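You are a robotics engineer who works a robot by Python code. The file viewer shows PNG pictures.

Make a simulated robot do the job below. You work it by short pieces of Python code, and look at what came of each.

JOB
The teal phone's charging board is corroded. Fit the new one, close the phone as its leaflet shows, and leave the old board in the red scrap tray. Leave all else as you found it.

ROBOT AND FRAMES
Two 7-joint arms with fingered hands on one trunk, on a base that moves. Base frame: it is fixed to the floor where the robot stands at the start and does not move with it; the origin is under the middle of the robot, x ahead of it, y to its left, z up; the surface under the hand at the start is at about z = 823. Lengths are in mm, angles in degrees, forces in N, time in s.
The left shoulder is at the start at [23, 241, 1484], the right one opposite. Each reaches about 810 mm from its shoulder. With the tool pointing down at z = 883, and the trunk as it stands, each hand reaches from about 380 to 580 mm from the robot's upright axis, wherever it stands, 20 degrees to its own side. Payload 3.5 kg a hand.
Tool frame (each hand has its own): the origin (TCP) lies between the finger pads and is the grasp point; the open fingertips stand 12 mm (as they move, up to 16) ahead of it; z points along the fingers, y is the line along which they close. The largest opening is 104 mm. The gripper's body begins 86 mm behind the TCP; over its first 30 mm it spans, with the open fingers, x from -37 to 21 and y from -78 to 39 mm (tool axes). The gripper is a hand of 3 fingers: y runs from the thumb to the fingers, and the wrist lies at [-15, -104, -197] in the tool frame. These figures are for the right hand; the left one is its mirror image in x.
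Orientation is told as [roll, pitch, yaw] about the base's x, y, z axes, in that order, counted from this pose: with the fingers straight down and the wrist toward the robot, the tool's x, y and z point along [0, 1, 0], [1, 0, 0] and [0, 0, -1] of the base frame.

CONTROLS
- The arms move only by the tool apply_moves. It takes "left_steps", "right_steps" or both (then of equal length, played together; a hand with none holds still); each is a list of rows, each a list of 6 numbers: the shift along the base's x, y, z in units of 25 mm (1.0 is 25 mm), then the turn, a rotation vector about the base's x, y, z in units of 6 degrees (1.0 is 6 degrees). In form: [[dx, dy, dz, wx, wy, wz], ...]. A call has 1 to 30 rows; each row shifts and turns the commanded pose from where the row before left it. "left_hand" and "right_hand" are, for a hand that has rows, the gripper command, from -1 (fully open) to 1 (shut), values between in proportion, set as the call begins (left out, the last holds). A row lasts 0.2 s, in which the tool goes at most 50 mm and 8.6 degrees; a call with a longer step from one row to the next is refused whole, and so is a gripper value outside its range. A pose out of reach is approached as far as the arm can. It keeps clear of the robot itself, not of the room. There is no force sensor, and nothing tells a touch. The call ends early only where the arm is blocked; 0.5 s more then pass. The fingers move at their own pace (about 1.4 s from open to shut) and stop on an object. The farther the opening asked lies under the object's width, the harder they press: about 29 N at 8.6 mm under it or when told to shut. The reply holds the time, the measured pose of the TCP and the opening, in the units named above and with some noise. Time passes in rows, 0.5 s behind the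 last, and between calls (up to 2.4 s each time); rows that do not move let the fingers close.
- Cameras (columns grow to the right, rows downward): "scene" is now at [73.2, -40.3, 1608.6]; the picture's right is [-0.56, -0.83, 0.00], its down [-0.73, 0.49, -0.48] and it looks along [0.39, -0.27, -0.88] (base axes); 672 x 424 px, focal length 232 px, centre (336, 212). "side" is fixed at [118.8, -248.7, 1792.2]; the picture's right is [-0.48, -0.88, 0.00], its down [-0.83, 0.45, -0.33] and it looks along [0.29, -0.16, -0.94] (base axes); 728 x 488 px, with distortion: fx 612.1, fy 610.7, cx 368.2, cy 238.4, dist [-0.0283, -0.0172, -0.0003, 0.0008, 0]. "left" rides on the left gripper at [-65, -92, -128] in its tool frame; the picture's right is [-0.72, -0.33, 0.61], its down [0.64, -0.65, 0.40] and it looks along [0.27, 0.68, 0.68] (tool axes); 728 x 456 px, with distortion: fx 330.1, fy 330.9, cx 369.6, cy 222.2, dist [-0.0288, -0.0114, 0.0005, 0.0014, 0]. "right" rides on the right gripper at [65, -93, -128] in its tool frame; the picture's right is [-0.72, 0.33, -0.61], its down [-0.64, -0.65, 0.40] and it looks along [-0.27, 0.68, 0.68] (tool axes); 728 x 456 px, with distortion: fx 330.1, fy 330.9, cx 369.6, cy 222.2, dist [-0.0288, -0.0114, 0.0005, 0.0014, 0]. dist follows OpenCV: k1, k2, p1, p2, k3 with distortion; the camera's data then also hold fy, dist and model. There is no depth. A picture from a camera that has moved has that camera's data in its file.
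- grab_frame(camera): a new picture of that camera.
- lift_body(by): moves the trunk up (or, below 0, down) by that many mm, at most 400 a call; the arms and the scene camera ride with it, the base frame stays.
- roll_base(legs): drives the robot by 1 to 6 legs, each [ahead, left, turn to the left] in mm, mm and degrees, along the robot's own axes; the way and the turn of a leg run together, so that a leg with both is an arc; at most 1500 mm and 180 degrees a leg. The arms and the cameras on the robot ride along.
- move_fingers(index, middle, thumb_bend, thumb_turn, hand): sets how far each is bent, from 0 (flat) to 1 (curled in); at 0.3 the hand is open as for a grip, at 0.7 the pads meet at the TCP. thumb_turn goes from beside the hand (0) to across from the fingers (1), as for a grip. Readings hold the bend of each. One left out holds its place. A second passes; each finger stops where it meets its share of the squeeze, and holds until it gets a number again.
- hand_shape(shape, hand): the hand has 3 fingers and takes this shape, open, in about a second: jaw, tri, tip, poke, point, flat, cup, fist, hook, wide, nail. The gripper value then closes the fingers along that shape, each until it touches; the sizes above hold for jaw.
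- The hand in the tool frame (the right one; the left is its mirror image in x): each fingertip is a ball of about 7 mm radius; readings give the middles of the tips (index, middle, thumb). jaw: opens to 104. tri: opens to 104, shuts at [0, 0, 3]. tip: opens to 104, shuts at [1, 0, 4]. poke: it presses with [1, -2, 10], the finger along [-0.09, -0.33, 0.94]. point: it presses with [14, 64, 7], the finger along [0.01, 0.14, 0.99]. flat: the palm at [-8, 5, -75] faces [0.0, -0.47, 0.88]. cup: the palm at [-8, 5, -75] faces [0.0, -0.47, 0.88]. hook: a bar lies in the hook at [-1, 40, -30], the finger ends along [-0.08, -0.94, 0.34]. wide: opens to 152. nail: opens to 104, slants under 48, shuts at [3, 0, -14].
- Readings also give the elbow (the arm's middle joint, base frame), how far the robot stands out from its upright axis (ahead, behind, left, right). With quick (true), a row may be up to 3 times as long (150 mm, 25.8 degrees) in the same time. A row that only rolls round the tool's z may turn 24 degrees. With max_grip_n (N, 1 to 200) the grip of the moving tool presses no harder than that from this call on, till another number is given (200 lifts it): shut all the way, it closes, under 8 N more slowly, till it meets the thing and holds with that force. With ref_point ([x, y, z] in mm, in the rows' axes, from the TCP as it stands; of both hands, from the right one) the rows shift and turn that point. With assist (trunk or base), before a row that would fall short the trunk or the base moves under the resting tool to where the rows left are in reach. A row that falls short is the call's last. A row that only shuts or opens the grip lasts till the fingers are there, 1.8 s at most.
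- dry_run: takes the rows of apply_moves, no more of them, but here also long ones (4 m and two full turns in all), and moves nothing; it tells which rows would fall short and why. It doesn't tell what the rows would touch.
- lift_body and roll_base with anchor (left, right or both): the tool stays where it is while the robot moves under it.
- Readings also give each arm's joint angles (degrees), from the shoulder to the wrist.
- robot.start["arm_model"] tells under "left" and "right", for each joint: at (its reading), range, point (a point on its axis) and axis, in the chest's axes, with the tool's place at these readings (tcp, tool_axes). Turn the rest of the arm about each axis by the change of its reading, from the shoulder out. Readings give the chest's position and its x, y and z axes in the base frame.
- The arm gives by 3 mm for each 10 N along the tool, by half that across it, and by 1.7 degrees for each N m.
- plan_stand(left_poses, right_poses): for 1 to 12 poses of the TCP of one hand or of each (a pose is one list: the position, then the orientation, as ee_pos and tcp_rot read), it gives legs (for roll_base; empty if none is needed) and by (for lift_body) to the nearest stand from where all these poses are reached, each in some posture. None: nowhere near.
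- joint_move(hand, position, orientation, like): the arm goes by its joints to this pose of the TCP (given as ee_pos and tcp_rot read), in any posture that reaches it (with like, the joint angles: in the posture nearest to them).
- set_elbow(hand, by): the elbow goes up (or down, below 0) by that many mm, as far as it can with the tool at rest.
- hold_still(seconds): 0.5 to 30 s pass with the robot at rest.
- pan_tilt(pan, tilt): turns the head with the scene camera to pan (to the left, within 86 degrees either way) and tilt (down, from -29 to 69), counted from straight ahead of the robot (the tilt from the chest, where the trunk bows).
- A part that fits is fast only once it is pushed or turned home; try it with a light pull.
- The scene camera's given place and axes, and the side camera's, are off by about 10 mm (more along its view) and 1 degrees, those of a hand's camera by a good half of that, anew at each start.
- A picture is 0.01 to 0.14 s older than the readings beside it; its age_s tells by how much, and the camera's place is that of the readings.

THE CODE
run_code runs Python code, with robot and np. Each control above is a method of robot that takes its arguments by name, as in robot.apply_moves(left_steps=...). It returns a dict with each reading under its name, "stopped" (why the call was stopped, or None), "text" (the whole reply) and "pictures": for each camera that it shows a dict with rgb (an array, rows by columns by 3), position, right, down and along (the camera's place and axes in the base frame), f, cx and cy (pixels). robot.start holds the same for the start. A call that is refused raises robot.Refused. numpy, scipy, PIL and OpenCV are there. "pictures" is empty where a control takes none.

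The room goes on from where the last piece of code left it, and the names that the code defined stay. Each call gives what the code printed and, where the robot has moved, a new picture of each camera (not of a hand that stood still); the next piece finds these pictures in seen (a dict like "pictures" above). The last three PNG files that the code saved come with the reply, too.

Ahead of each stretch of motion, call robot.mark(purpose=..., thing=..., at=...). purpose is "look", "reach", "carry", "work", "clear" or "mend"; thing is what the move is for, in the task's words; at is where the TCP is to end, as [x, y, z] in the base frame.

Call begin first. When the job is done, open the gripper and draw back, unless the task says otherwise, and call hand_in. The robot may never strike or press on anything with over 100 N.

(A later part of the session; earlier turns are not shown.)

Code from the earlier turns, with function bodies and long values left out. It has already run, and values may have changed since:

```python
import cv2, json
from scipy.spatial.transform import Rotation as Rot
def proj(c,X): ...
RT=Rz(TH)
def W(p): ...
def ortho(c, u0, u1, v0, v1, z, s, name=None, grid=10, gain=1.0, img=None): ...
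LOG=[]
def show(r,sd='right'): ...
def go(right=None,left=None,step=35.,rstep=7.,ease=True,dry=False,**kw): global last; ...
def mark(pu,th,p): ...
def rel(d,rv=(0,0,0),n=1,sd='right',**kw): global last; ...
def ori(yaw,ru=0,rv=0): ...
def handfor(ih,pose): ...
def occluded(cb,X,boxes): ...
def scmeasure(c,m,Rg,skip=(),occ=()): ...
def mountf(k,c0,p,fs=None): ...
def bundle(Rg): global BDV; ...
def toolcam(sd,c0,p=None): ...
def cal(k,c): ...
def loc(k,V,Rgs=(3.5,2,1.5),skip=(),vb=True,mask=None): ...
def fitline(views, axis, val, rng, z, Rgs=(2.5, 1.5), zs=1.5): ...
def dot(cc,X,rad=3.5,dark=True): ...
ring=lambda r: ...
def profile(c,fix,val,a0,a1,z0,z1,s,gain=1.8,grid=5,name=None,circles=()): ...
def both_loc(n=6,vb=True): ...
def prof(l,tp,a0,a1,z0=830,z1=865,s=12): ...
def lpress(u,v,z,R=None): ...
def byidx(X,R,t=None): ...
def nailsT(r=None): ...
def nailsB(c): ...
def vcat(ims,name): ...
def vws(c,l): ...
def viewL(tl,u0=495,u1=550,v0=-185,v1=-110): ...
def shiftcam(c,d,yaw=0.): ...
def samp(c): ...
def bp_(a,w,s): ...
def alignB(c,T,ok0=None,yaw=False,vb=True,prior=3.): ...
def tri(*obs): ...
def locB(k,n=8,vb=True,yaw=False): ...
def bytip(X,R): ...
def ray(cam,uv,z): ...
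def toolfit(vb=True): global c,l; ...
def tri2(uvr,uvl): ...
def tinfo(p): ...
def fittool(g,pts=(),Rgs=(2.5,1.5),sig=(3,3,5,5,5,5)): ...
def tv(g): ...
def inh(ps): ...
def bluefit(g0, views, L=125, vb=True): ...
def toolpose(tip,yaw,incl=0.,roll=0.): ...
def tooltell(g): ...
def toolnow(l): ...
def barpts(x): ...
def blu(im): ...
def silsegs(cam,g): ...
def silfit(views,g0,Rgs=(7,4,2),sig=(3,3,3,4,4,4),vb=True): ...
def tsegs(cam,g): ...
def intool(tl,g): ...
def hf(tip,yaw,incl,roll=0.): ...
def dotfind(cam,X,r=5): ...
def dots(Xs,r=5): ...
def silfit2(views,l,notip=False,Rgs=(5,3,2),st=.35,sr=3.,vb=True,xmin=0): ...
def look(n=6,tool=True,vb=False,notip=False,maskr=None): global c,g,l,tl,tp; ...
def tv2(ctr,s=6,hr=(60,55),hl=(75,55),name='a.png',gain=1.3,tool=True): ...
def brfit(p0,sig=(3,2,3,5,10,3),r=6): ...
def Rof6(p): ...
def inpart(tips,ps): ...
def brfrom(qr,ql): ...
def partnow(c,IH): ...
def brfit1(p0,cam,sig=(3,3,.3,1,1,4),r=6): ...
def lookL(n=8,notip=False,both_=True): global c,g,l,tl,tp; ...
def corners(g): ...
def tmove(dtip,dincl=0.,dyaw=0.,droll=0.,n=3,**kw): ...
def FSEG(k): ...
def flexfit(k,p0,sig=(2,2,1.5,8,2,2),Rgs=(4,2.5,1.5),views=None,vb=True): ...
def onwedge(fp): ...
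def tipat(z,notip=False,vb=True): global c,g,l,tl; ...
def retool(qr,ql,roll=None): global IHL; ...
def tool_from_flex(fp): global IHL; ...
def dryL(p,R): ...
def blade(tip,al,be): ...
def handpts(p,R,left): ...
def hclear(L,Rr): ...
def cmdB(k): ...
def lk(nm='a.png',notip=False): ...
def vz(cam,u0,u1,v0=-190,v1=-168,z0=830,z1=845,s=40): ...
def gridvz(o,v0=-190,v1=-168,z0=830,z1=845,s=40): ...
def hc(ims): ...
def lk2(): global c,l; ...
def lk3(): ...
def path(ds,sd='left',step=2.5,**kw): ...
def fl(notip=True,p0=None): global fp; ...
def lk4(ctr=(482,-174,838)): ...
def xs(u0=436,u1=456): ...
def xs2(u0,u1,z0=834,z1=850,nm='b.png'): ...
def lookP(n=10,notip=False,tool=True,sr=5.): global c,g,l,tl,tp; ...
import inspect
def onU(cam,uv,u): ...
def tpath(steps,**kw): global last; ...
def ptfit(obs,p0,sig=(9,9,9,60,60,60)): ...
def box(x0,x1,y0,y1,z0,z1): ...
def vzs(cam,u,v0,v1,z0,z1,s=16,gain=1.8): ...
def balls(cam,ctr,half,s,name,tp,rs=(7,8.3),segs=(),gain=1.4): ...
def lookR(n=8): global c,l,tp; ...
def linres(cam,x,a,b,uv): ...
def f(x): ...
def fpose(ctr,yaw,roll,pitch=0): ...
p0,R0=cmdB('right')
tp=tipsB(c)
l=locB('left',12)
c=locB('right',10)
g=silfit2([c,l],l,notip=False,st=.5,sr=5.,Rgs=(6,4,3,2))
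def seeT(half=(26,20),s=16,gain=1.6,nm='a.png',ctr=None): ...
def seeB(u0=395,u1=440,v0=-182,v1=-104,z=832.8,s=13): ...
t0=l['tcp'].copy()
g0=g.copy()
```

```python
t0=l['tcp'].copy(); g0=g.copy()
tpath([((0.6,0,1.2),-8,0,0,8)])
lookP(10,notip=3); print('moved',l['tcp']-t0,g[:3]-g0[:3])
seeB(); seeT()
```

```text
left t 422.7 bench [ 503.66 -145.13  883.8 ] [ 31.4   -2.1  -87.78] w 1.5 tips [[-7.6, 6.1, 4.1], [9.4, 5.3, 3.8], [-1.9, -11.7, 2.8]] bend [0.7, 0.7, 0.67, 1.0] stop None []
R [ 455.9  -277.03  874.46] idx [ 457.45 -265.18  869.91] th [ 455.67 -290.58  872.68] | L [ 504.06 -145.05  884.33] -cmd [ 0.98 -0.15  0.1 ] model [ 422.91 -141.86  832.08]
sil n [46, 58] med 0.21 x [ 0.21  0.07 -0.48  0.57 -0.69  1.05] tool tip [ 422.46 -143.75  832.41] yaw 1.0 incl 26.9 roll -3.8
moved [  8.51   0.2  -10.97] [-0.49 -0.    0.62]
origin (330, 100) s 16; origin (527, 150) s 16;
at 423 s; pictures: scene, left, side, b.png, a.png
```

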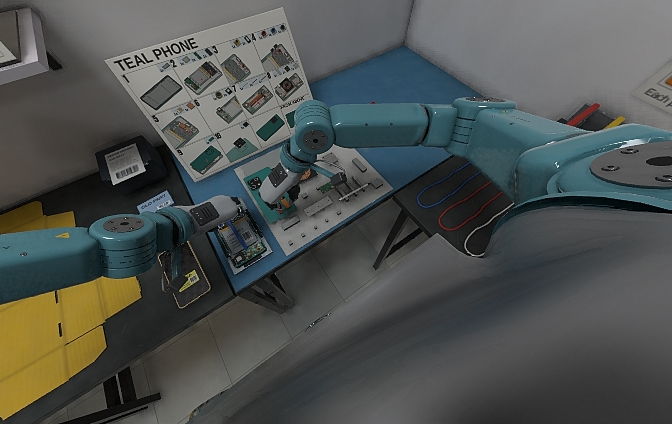

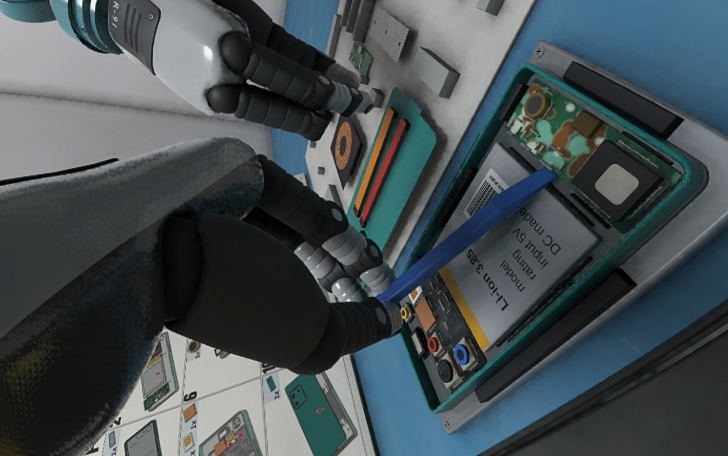

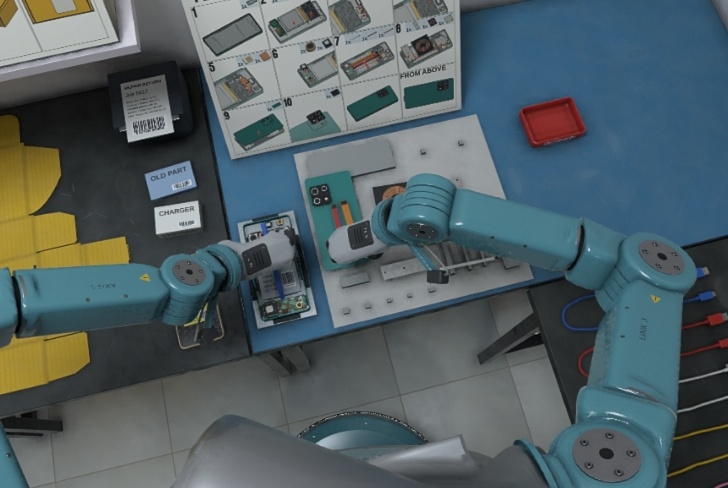

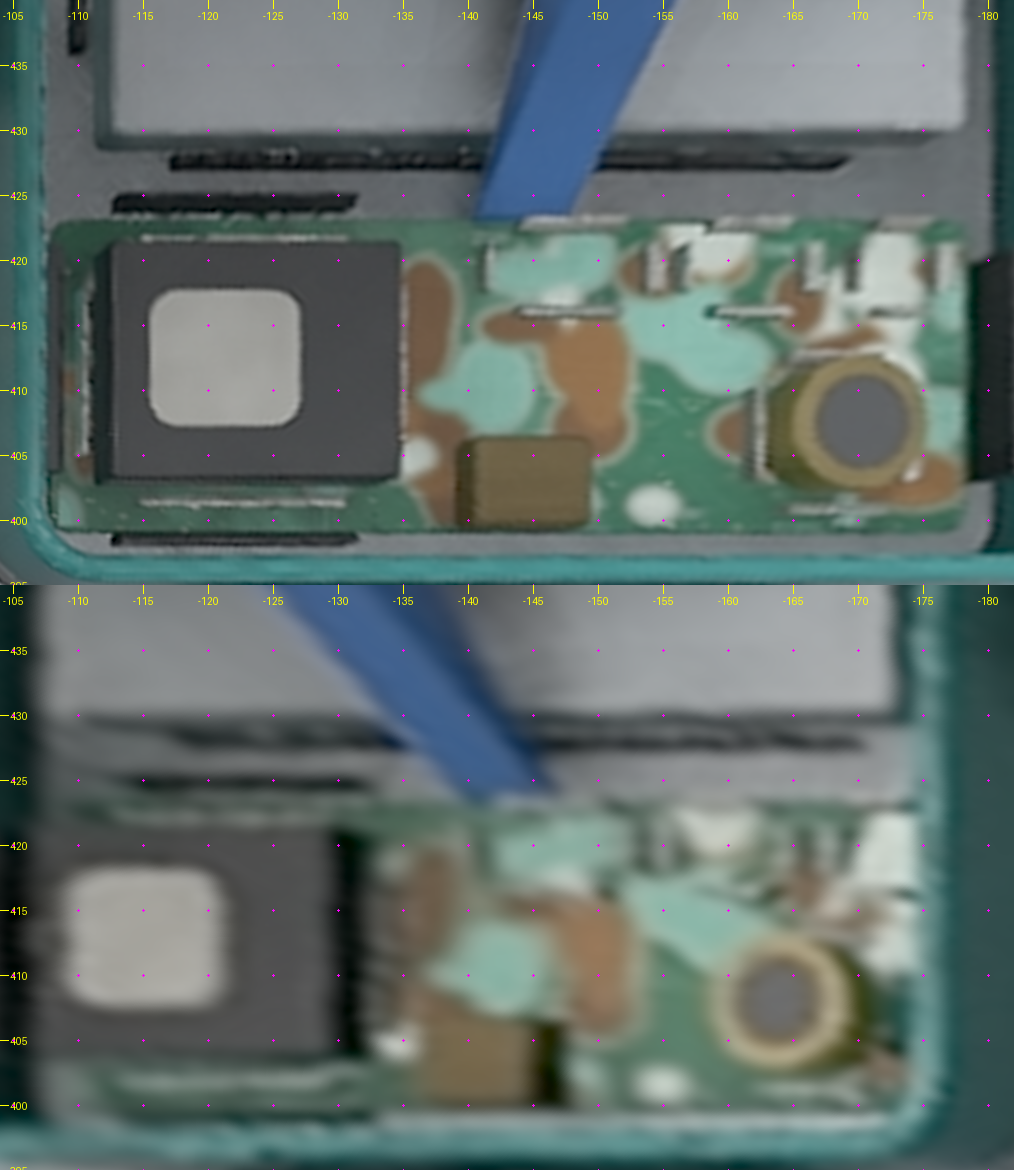

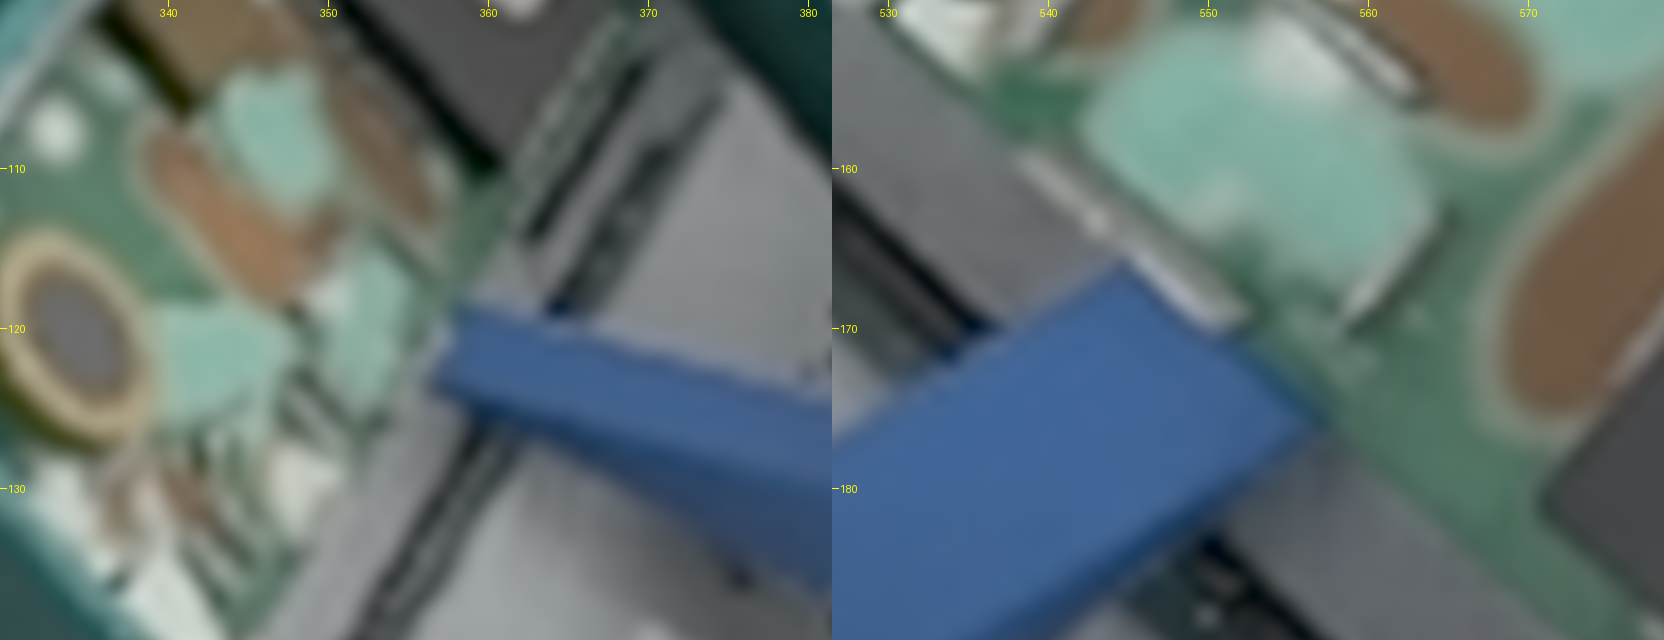

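```python
def patch(cam,ctr,hu,hv,R=np.eye(3),s=4):
    a=np.arange(-hu,hu+.01,1/s); b=np.arange(-hv,hv+.01,1/s); A_,B_=np.meshgrid(a,b,indexing='ij'); X=np.array(ctr)+np.stack([A_,B_,0*A_],-1).reshape(-1,3)@R.T
    uv=proj(cam,W(X)).reshape(*A_.shape,2).astype(np.float32); return cv2.remap(cam['fl'].astype(np.float32),uv[...,0],uv[...,1],cv2.INTER_CUBIC)
def hz(u,v,hu=3,hv=4,z0=830,z1=842,R=np.eye(3)):
    zs=np.arange(z0,z1,.1); sc=[]
    for z in zs:
        best=-1
        for du in(-.6,-.3,0,.3,.6):
            a=cv2.GaussianBlur(patch(l,(u,v,z),hu,hv,R),(0,0),2); b=patch(c,(u+du,v,z),hu,hv,R); a=a-a.mean((0,1)); b=b-b.mean((0,1)); best=max(best,(a*b).sum()/np.sqrt((a*a).sum()*(b*b).sum()))
        sc.append(best)
    k=int(np.argmax(sc)); return round(zs[k],1),round(float(sc[k]),2)
for u,v in((402,-154.5),(410,-143),(411,-152),(413,-158),(419.5,-147),(417,-138)): print(u,v,hz(u,v,2.3,4,831,836))
print('batt',hz(446,-165,3,5,833,839))
```

```text
402 -154.5 (np.float64(832.4), 0.97)
410 -143 (np.float64(832.5), 0.95)
411 -152 (np.float64(832.6), 0.97)
413 -158 (np.float64(832.8), 0.89)
419.5 -147 (np.float64(832.7), 0.95)
417 -138 (np.float64(832.4), 0.76)
batt (np.float64(835.9), 0.92)
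at 423 s; pictures: none, as the robot has not moved
```

```python
ref=(l,c)
tpath([((2.8,0,1.6),0,0,0,3),((0.3,0,1.3),-15,0,0,6)])
lookP(10,notip=False)
seeB(); seeT()
for u,v in((402,-154.5),(411,-152),(419.5,-147)): print(u,v,hz(u,v,2.3,4,831,836))
def shift(ca,cb,ctr,hu,hv,m=1.5):
    a=patch(ca,ctr,hu,hv,s=10); b=patch(cb,ctr,hu+m,hv+m,s=10); r=cv2.matchTemplate(b,a,cv2.TM_CCOEFF_NORMED); i=np.unravel_index(r.argmax(),r.shape); return np.array(i)/10-m,round(float(r.max()),2)
for ctr in((411,-148,832.6),(417,-160,832.6),(411,-137,832.6)): print(shift(ref[0],l,ctr,4,6))
print('rib',shift(ref[0],l,(426,-131,832.3),2,3),'batt',shift(ref[0],l,(446,-165,835.7),4,6))
```

```text
left t 425.0 bench [ 515.69 -144.85  862.7 ] [ 16.3   -1.7  -87.58] w 1.5 tips [[-7.6, 6.1, 4.1], [9.4, 5.3, 3.8], [-1.9, -11.7, 2.8]] bend [0.7, 0.7, 0.67, 1.0] stop None []
R [ 455.98 -274.93  873.56] idx [ 457.53 -263.08  869.01] th [ 455.74 -288.47  871.78] | L [ 516.65 -144.69  863.54] -cmd [-0.28  0.2  -0.8 ] model [ 424.68 -141.22  834.31]
sil n [47, 61] med 0.18 x [ 0.46 -0.36 -0.47  0.85 -1.01  2.21] tool tip [ 424.03 -144.65  835.13] yaw 1.9 incl 11.5 roll -3.5
origin (333, 102) s 16; origin (525, 147) s 16; 402 -154.5 (np.float64(832.7), 0.97)
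411 -152 (np.float64(832.7), 0.97)
419.5 -147 (np.float64(832.6), 0.94)
(array([0.1, 0. ]), 0.99)
(array([-0.1,  0.1]), 0.96)
(array([0.1, 0.1]), 0.99)
rib (array([ 0.1, -0.2]), 0.84) batt (array([ 0. , -0.1]), 0.91)
at 425 s; pictures: scene, left, side, b.png, a.png
```

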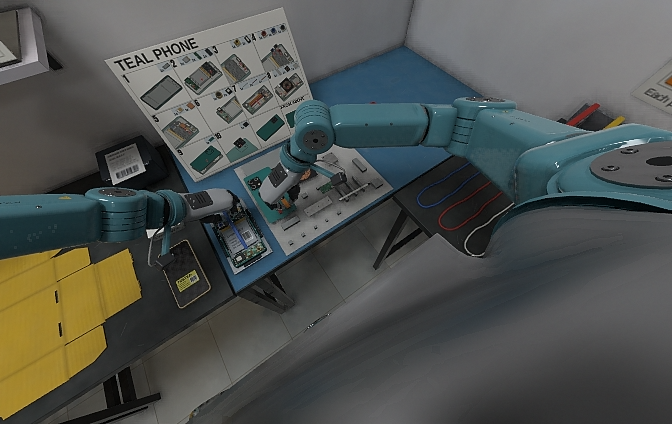

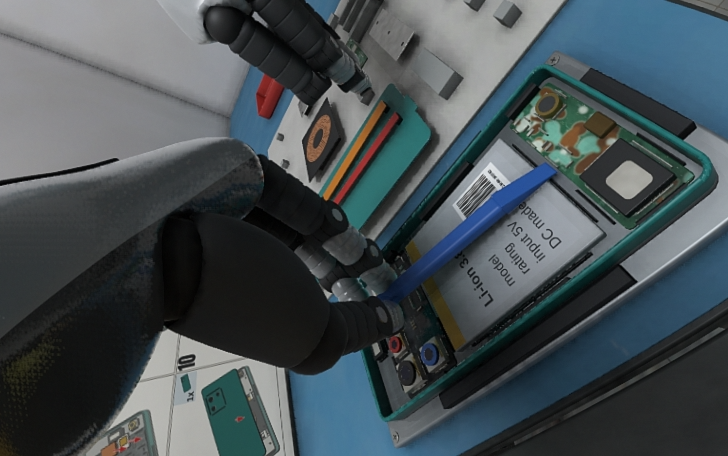

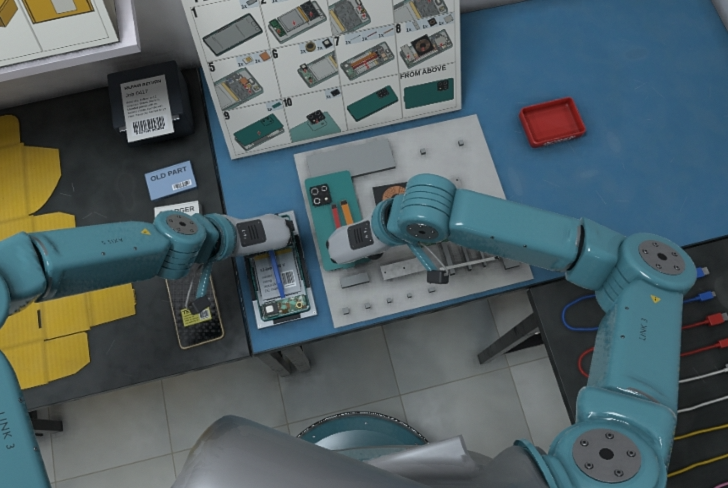

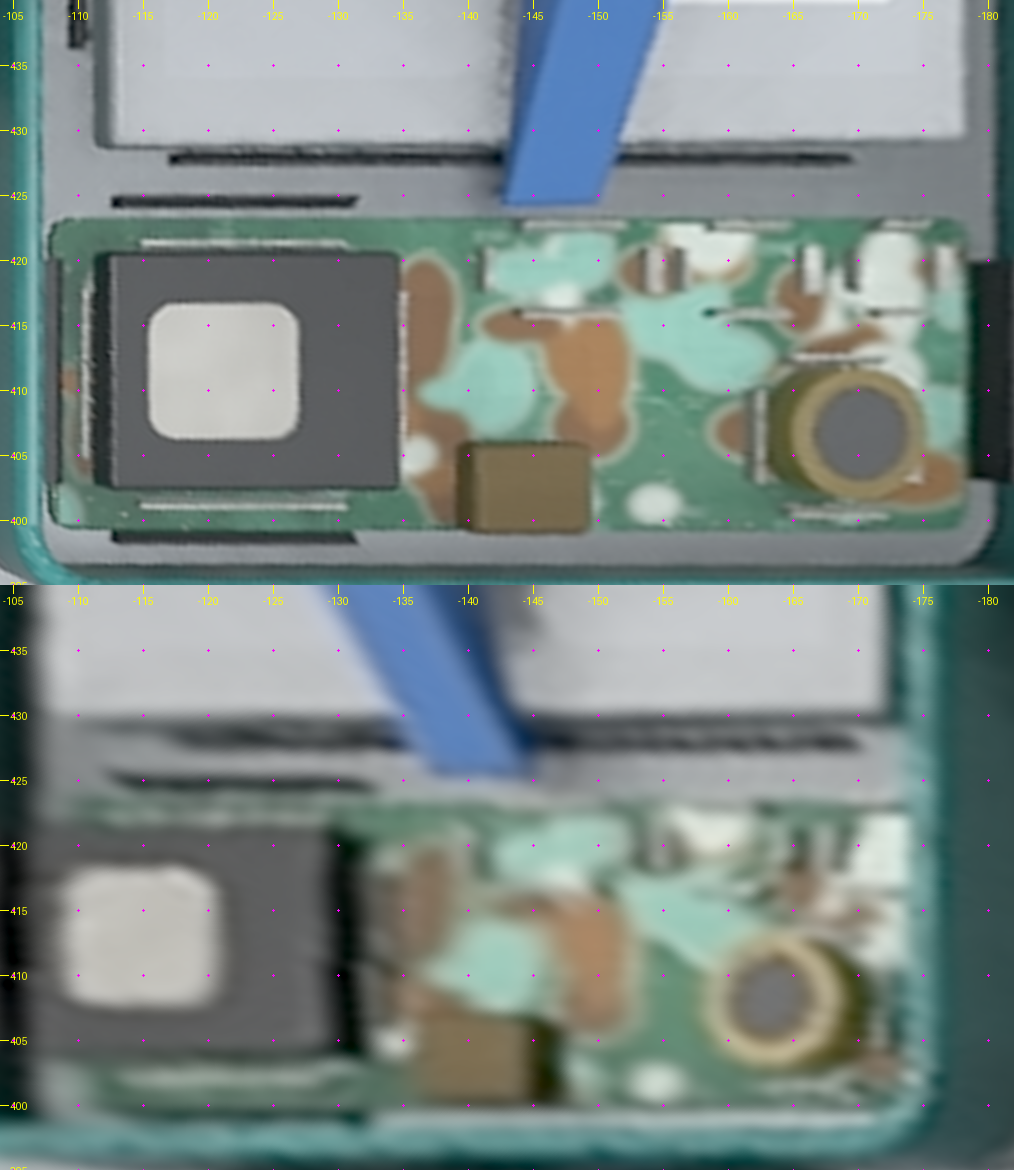

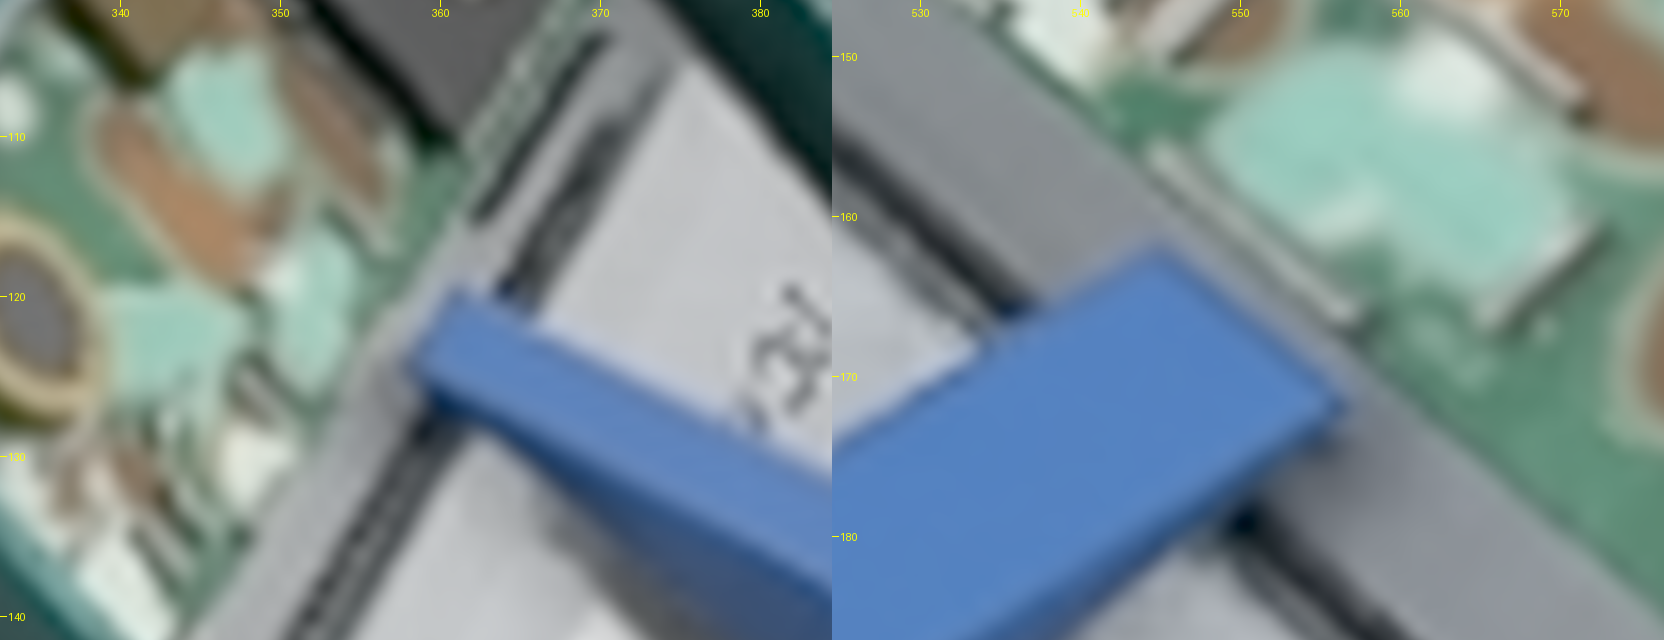

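```python
Rk=ori(90,ru=16,rv=-8)
BK=np.array([1.8,-0.6,2.6])
pk=np.array([412.6,-142.5,845])-Rk@BK
print(hclear(cmdB('left'),(pk,Rk)))
mark('reach','old charging board',pk)
r=robot.hand_shape(shape='poke',hand='right'); last=r; LOG.append(r); show(r)
go(right=[(pk+[0,-50,30],Rk),(pk+[0,-6,14],Rk),(pk,Rk)],step=16,rstep=5)
lookR(8)
balls(l,(412,-143,840),(70,55),8,'a.png',tp); balls(c,(412,-143,840),(60,45),9,'b.png',tp)
```

```text
(np.float64(-3.0), (np.int64(7), np.int64(3)), array([414., -54., 966.]), array([ 395., -106.,  941.]))
right t 426.6 bench [ 455.01 -275.61  873.2 ] [-9.2   5.2  84.72] w 0.2 tips [[1.6, 3.3, 4.5], [-9.5, -4.2, -45.5], [13.4, 0.4, -37.0]] bend [0.7, 0.91, 1.0, 0.9] stop None []
right t 429.6 bench [ 413.39 -137.04  844.7 ] [-17.7   12.6   81.92] w 0.2 tips [[2.5, 0.2, 3.5], [-9.5, -3.3, -47.6], [5.9, -2.8, -40.9]] bend [0.71, 0.93, 1.0, 1.0] stop None []
right n 24 med 0.08 sd [0.18 0.17 0.19] TCP [ 414.26 -137.45  846.36] [ -8.28 -16.45  90.95] -cmd [ 0.57  3.92 -1.45]
idx [ 412.86 -137.96  842.32] th [ 397.11 -129.46  883.21] mid [ 404.99 -133.71  862.76]
origin (503, 86) s 8; origin (288, 232) s 9;
at 430 s; pictures: scene, right, side, a.png, b.png
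```

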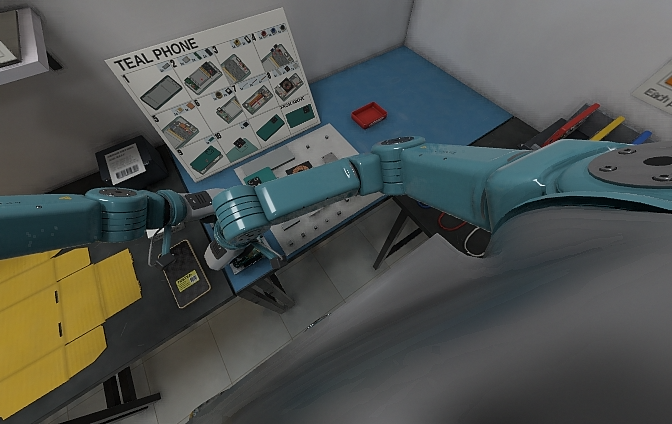

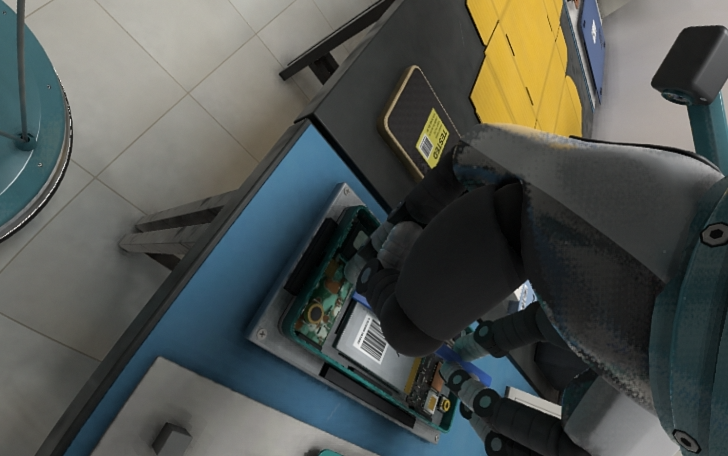

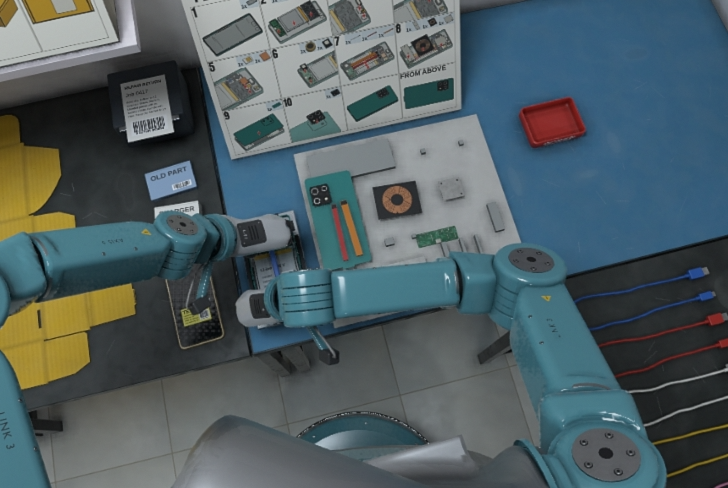

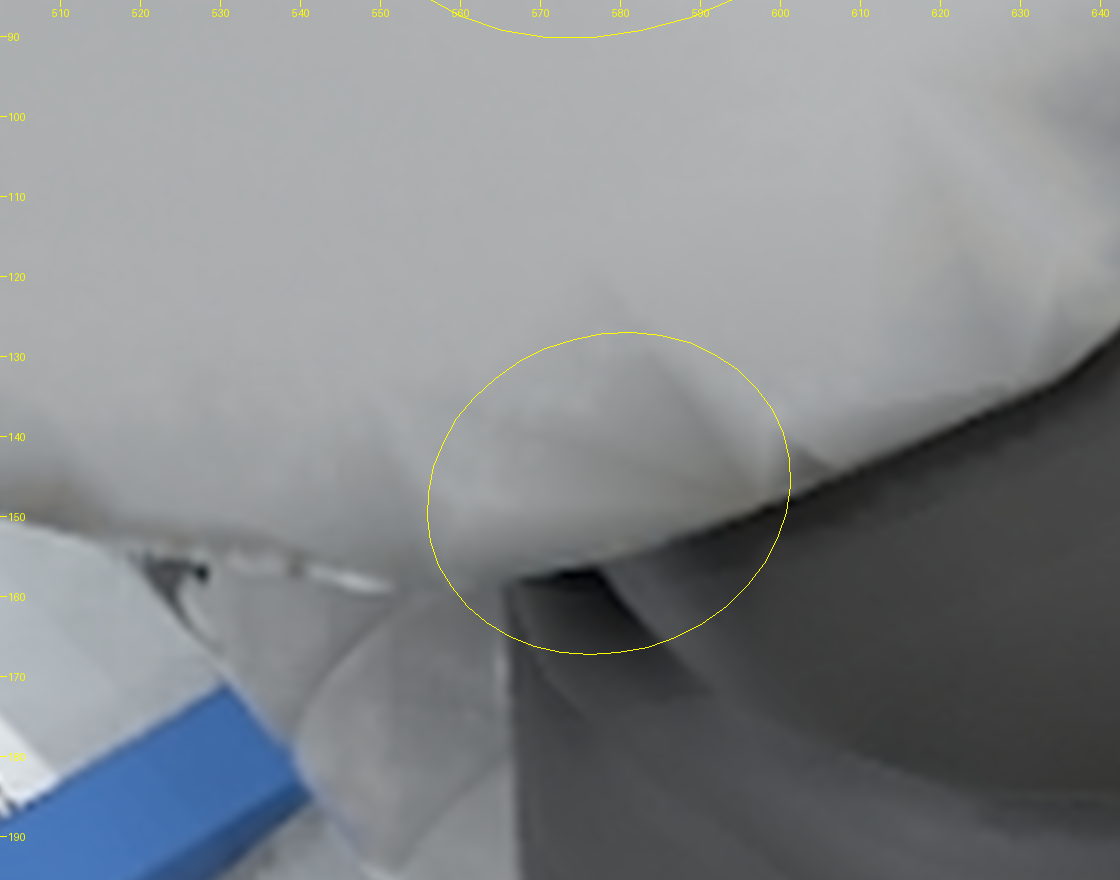

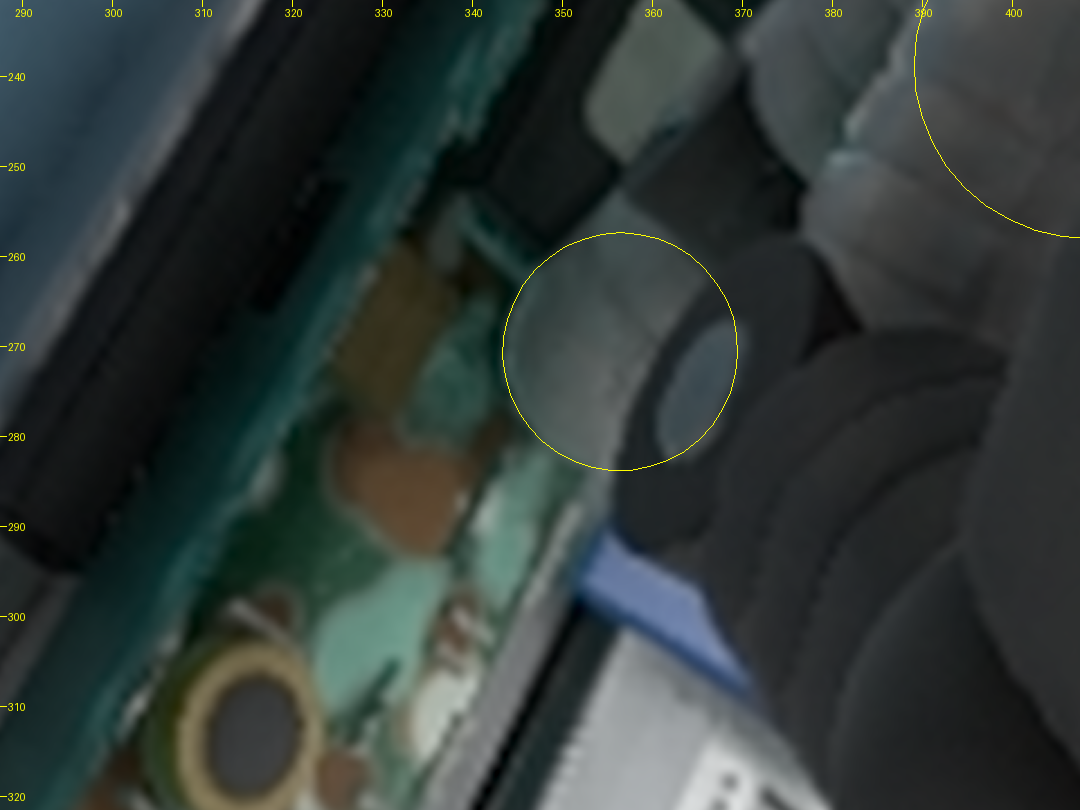

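```python
print(R0)
import dis
names=set()
for k,v in list(globals().items()):
    if inspect.isfunction(v) and v.__code__.co_filename.startswith('code'):
        def gl(co):
            s={i.argval for i in dis.get_instructions(co) if i.opname in('LOAD_GLOBAL',)}
            for cc in co.co_consts:
                if inspect.iscode(cc): s|=gl(cc)
            return s
        names|=gl(v.__code__)
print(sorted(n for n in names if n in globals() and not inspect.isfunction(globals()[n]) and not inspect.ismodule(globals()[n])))
```

```text
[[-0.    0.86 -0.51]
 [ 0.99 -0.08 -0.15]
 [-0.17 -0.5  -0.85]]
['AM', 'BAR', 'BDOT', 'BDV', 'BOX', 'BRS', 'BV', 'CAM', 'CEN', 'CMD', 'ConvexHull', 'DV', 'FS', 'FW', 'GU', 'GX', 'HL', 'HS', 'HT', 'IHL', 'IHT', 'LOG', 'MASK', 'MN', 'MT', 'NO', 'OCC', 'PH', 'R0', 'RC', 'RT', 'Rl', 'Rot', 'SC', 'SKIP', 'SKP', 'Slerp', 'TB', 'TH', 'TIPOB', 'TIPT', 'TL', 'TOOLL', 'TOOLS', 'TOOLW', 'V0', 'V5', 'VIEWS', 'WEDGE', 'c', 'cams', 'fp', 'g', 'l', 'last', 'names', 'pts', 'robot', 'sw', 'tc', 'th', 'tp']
at 430 s; pictures: none, as the robot has not moved
```

```python
R0=np.array([[0,1,0],[1,0,0],[0,0,-1.]]).T
Rtool=(lambda Z:(lambda rpy: Rot.from_euler('xyz',rpy,degrees=True).as_matrix()@Z))(R0.copy())
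rpy_of=(lambda Z:(lambda R: Rot.from_matrix(R@Z.T).as_euler('xyz',degrees=True)))(R0.copy())
for k,v in list(globals().items()):
    if inspect.isfunction(v) and v.__code__.co_filename.startswith('code'):
        u_=gl(v.__code__)&{'Rl','names','pts','tc','th','fp','sw','R0','cams'}
        if u_: print(k,u_)
print(rpy_of(cmdB('right')[1]),rpy_of(RT.T@Rtool(last['right_tcp_rot'])),rpy_of(c['Rt']))
Rk=ori(90,ru=16,rv=-8); pk=np.array([412.6,-142.5,845])-Rk@BK
print(rpy_of(Rk),hclear(cmdB('left'),(pk,Rk)),hclear(cmdB('left'),cmdB('right')))
go(right=[(pk,Rk)],dry=True)
```

```text
res {'pts', 'cams', 'names'}
cost {'sw'}
onx {'tc'}
ring {'th'}
lpress {'Rl'}
fl {'fp'}
[-17.8   13.24  82.01] [-17.7   12.6   81.92] [-17.78  12.73  81.79]
[ -8.21 -15.95  91.15] (np.float64(21.0), (np.int64(3), np.int64(3)), array([ 497., -153.,  963.]), array([ 408., -161.,  947.])) (np.float64(-3.0), (np.int64(7), np.int64(3)), array([414., -54., 966.]), array([ 395., -106.,  941.]))
6 every row is in reach
right fingertips at the last pose, as now bent (base frame): [[364.0, -240.0, 842.0], [363.0, -259.0, 890.0], [351.0, -252.0, 883.0]]
at 430 s; pictures: scene, side
```

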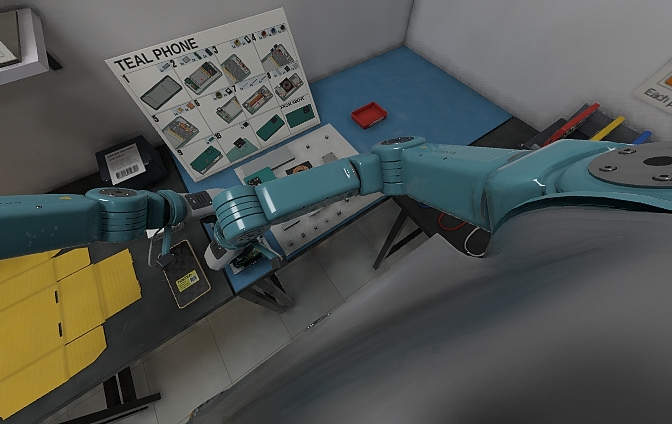

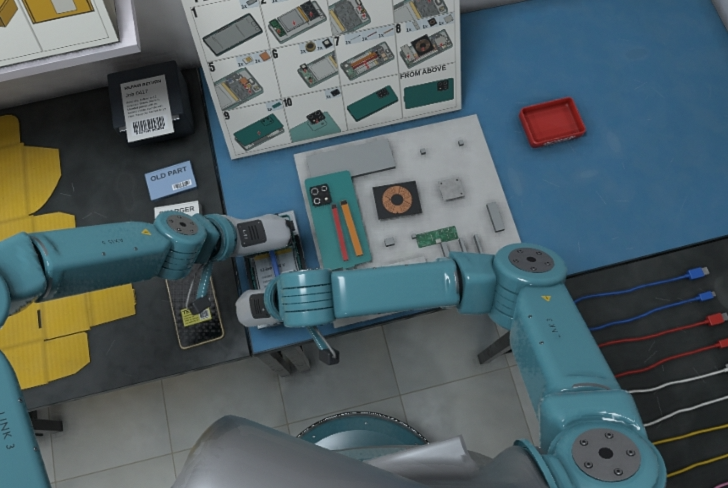

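```python
BK=np.array([2.3,0.0,3.3])
pk=np.array([412.8,-143,846])-Rk@BK
mark('reach','old charging board',pk)
go(right=[(pk,Rk)],step=5,rstep=5)
lookR(8)
balls(l,(412,-143,840),(70,55),8,'a.png',tp); balls(c,(412,-143,840),(60,45),9,'b.png',tp)
```

```text
right t 431.5 bench [ 416.2  -140.64  846.2 ] [ -8.3  -16.    90.72] w 0.2 tips [[2.7, 1.1, 3.0], [-9.5, -3.3, -47.6], [5.9, -2.8, -40.9]] bend [0.71, 0.93, 1.0, 1.0] stop None []
right n 27 med 0.09 sd [0.17 0.16 0.24] TCP [ 414.91 -141.48  847.53] [ -8.33 -16.05  90.87] -cmd [ 0.29  2.47 -1.92]
idx [ 412.65 -139.53  844.61] th [ 403.36 -155.3   884.83] mid [ 408.   -147.42  864.72]
origin (503, 85) s 8; origin (289, 231) s 9;
at 431 s; pictures: scene, right, side, a.png, b.png
```

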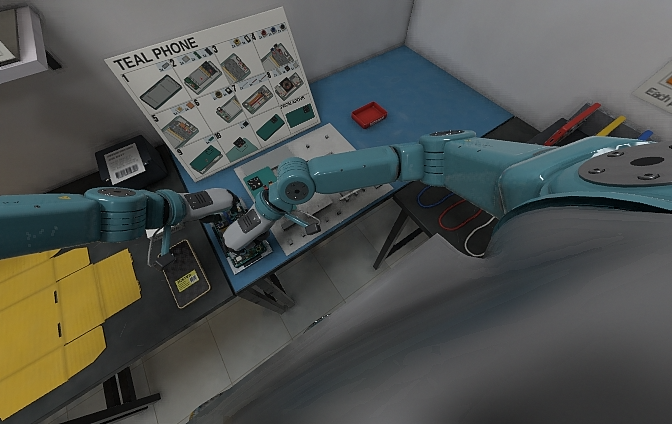

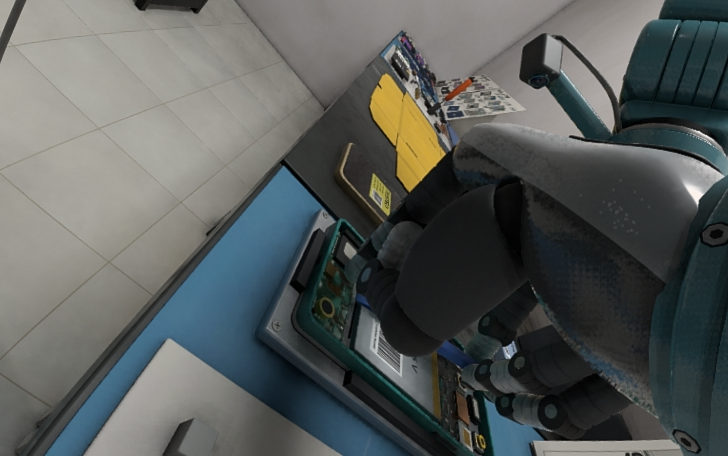

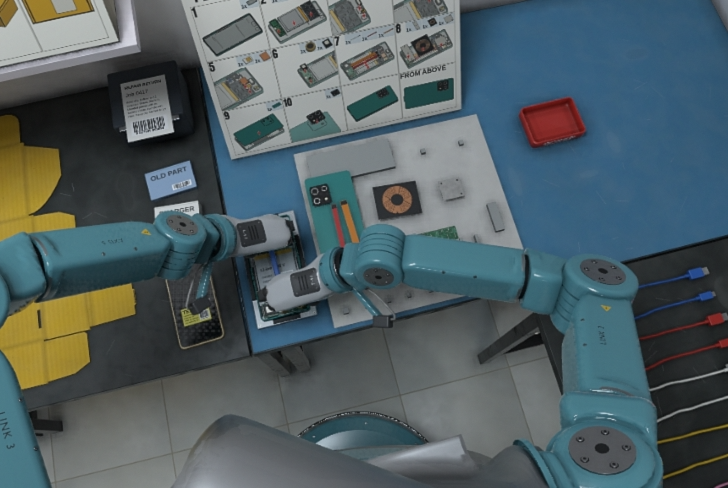

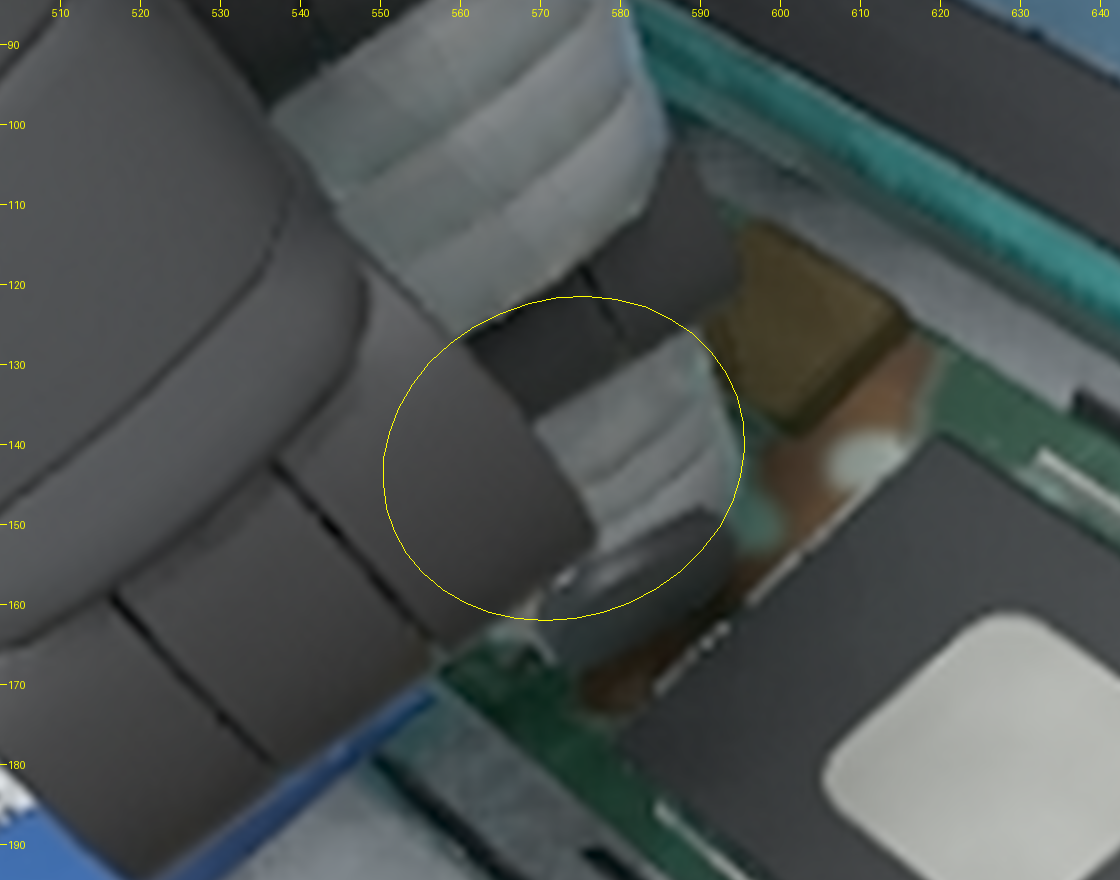

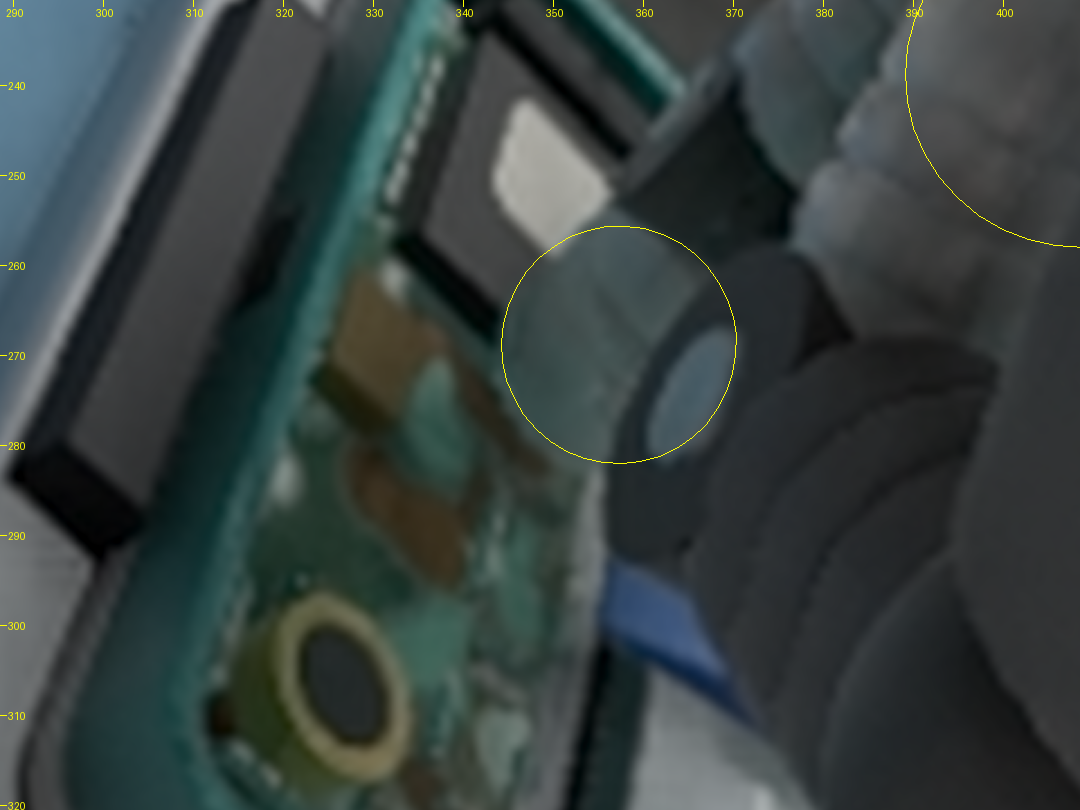

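```python
mark('work','old charging board',cmdB('right')[0]+[-3,-4.5,-2])
rel((-0.2,-4.3,-3.6),n=4)
lookR(8)
balls(l,(412,-143,840),(70,55),8,'a.png',tp); balls(c,(412,-143,840),(60,45),9,'b.png',tp)
cref,lref=c,l
```

```text
right t 432.6 bench [ 414.42 -145.25  843.3 ] [ -8.3  -15.9   90.72] w 0.2 tips [[2.7, 1.1, 3.0], [-9.5, -3.3, -47.6], [5.9, -2.8, -40.9]] bend [0.71, 0.93, 1.0, 1.0] stop None []
right n 33 med 0.07 sd [0.16 0.14 0.17] TCP [ 414.47 -145.47  844.09] [ -8.48 -15.9   90.82] -cmd [ 0.05  2.78 -1.76]
idx [ 412.21 -143.52  841.16] th [ 402.8  -159.17  881.4 ] mid [ 407.51 -151.35  861.28]
origin (503, 86) s 8; origin (296, 224) s 9;
at 433 s; pictures: scene, right, side, a.png, b.png
```

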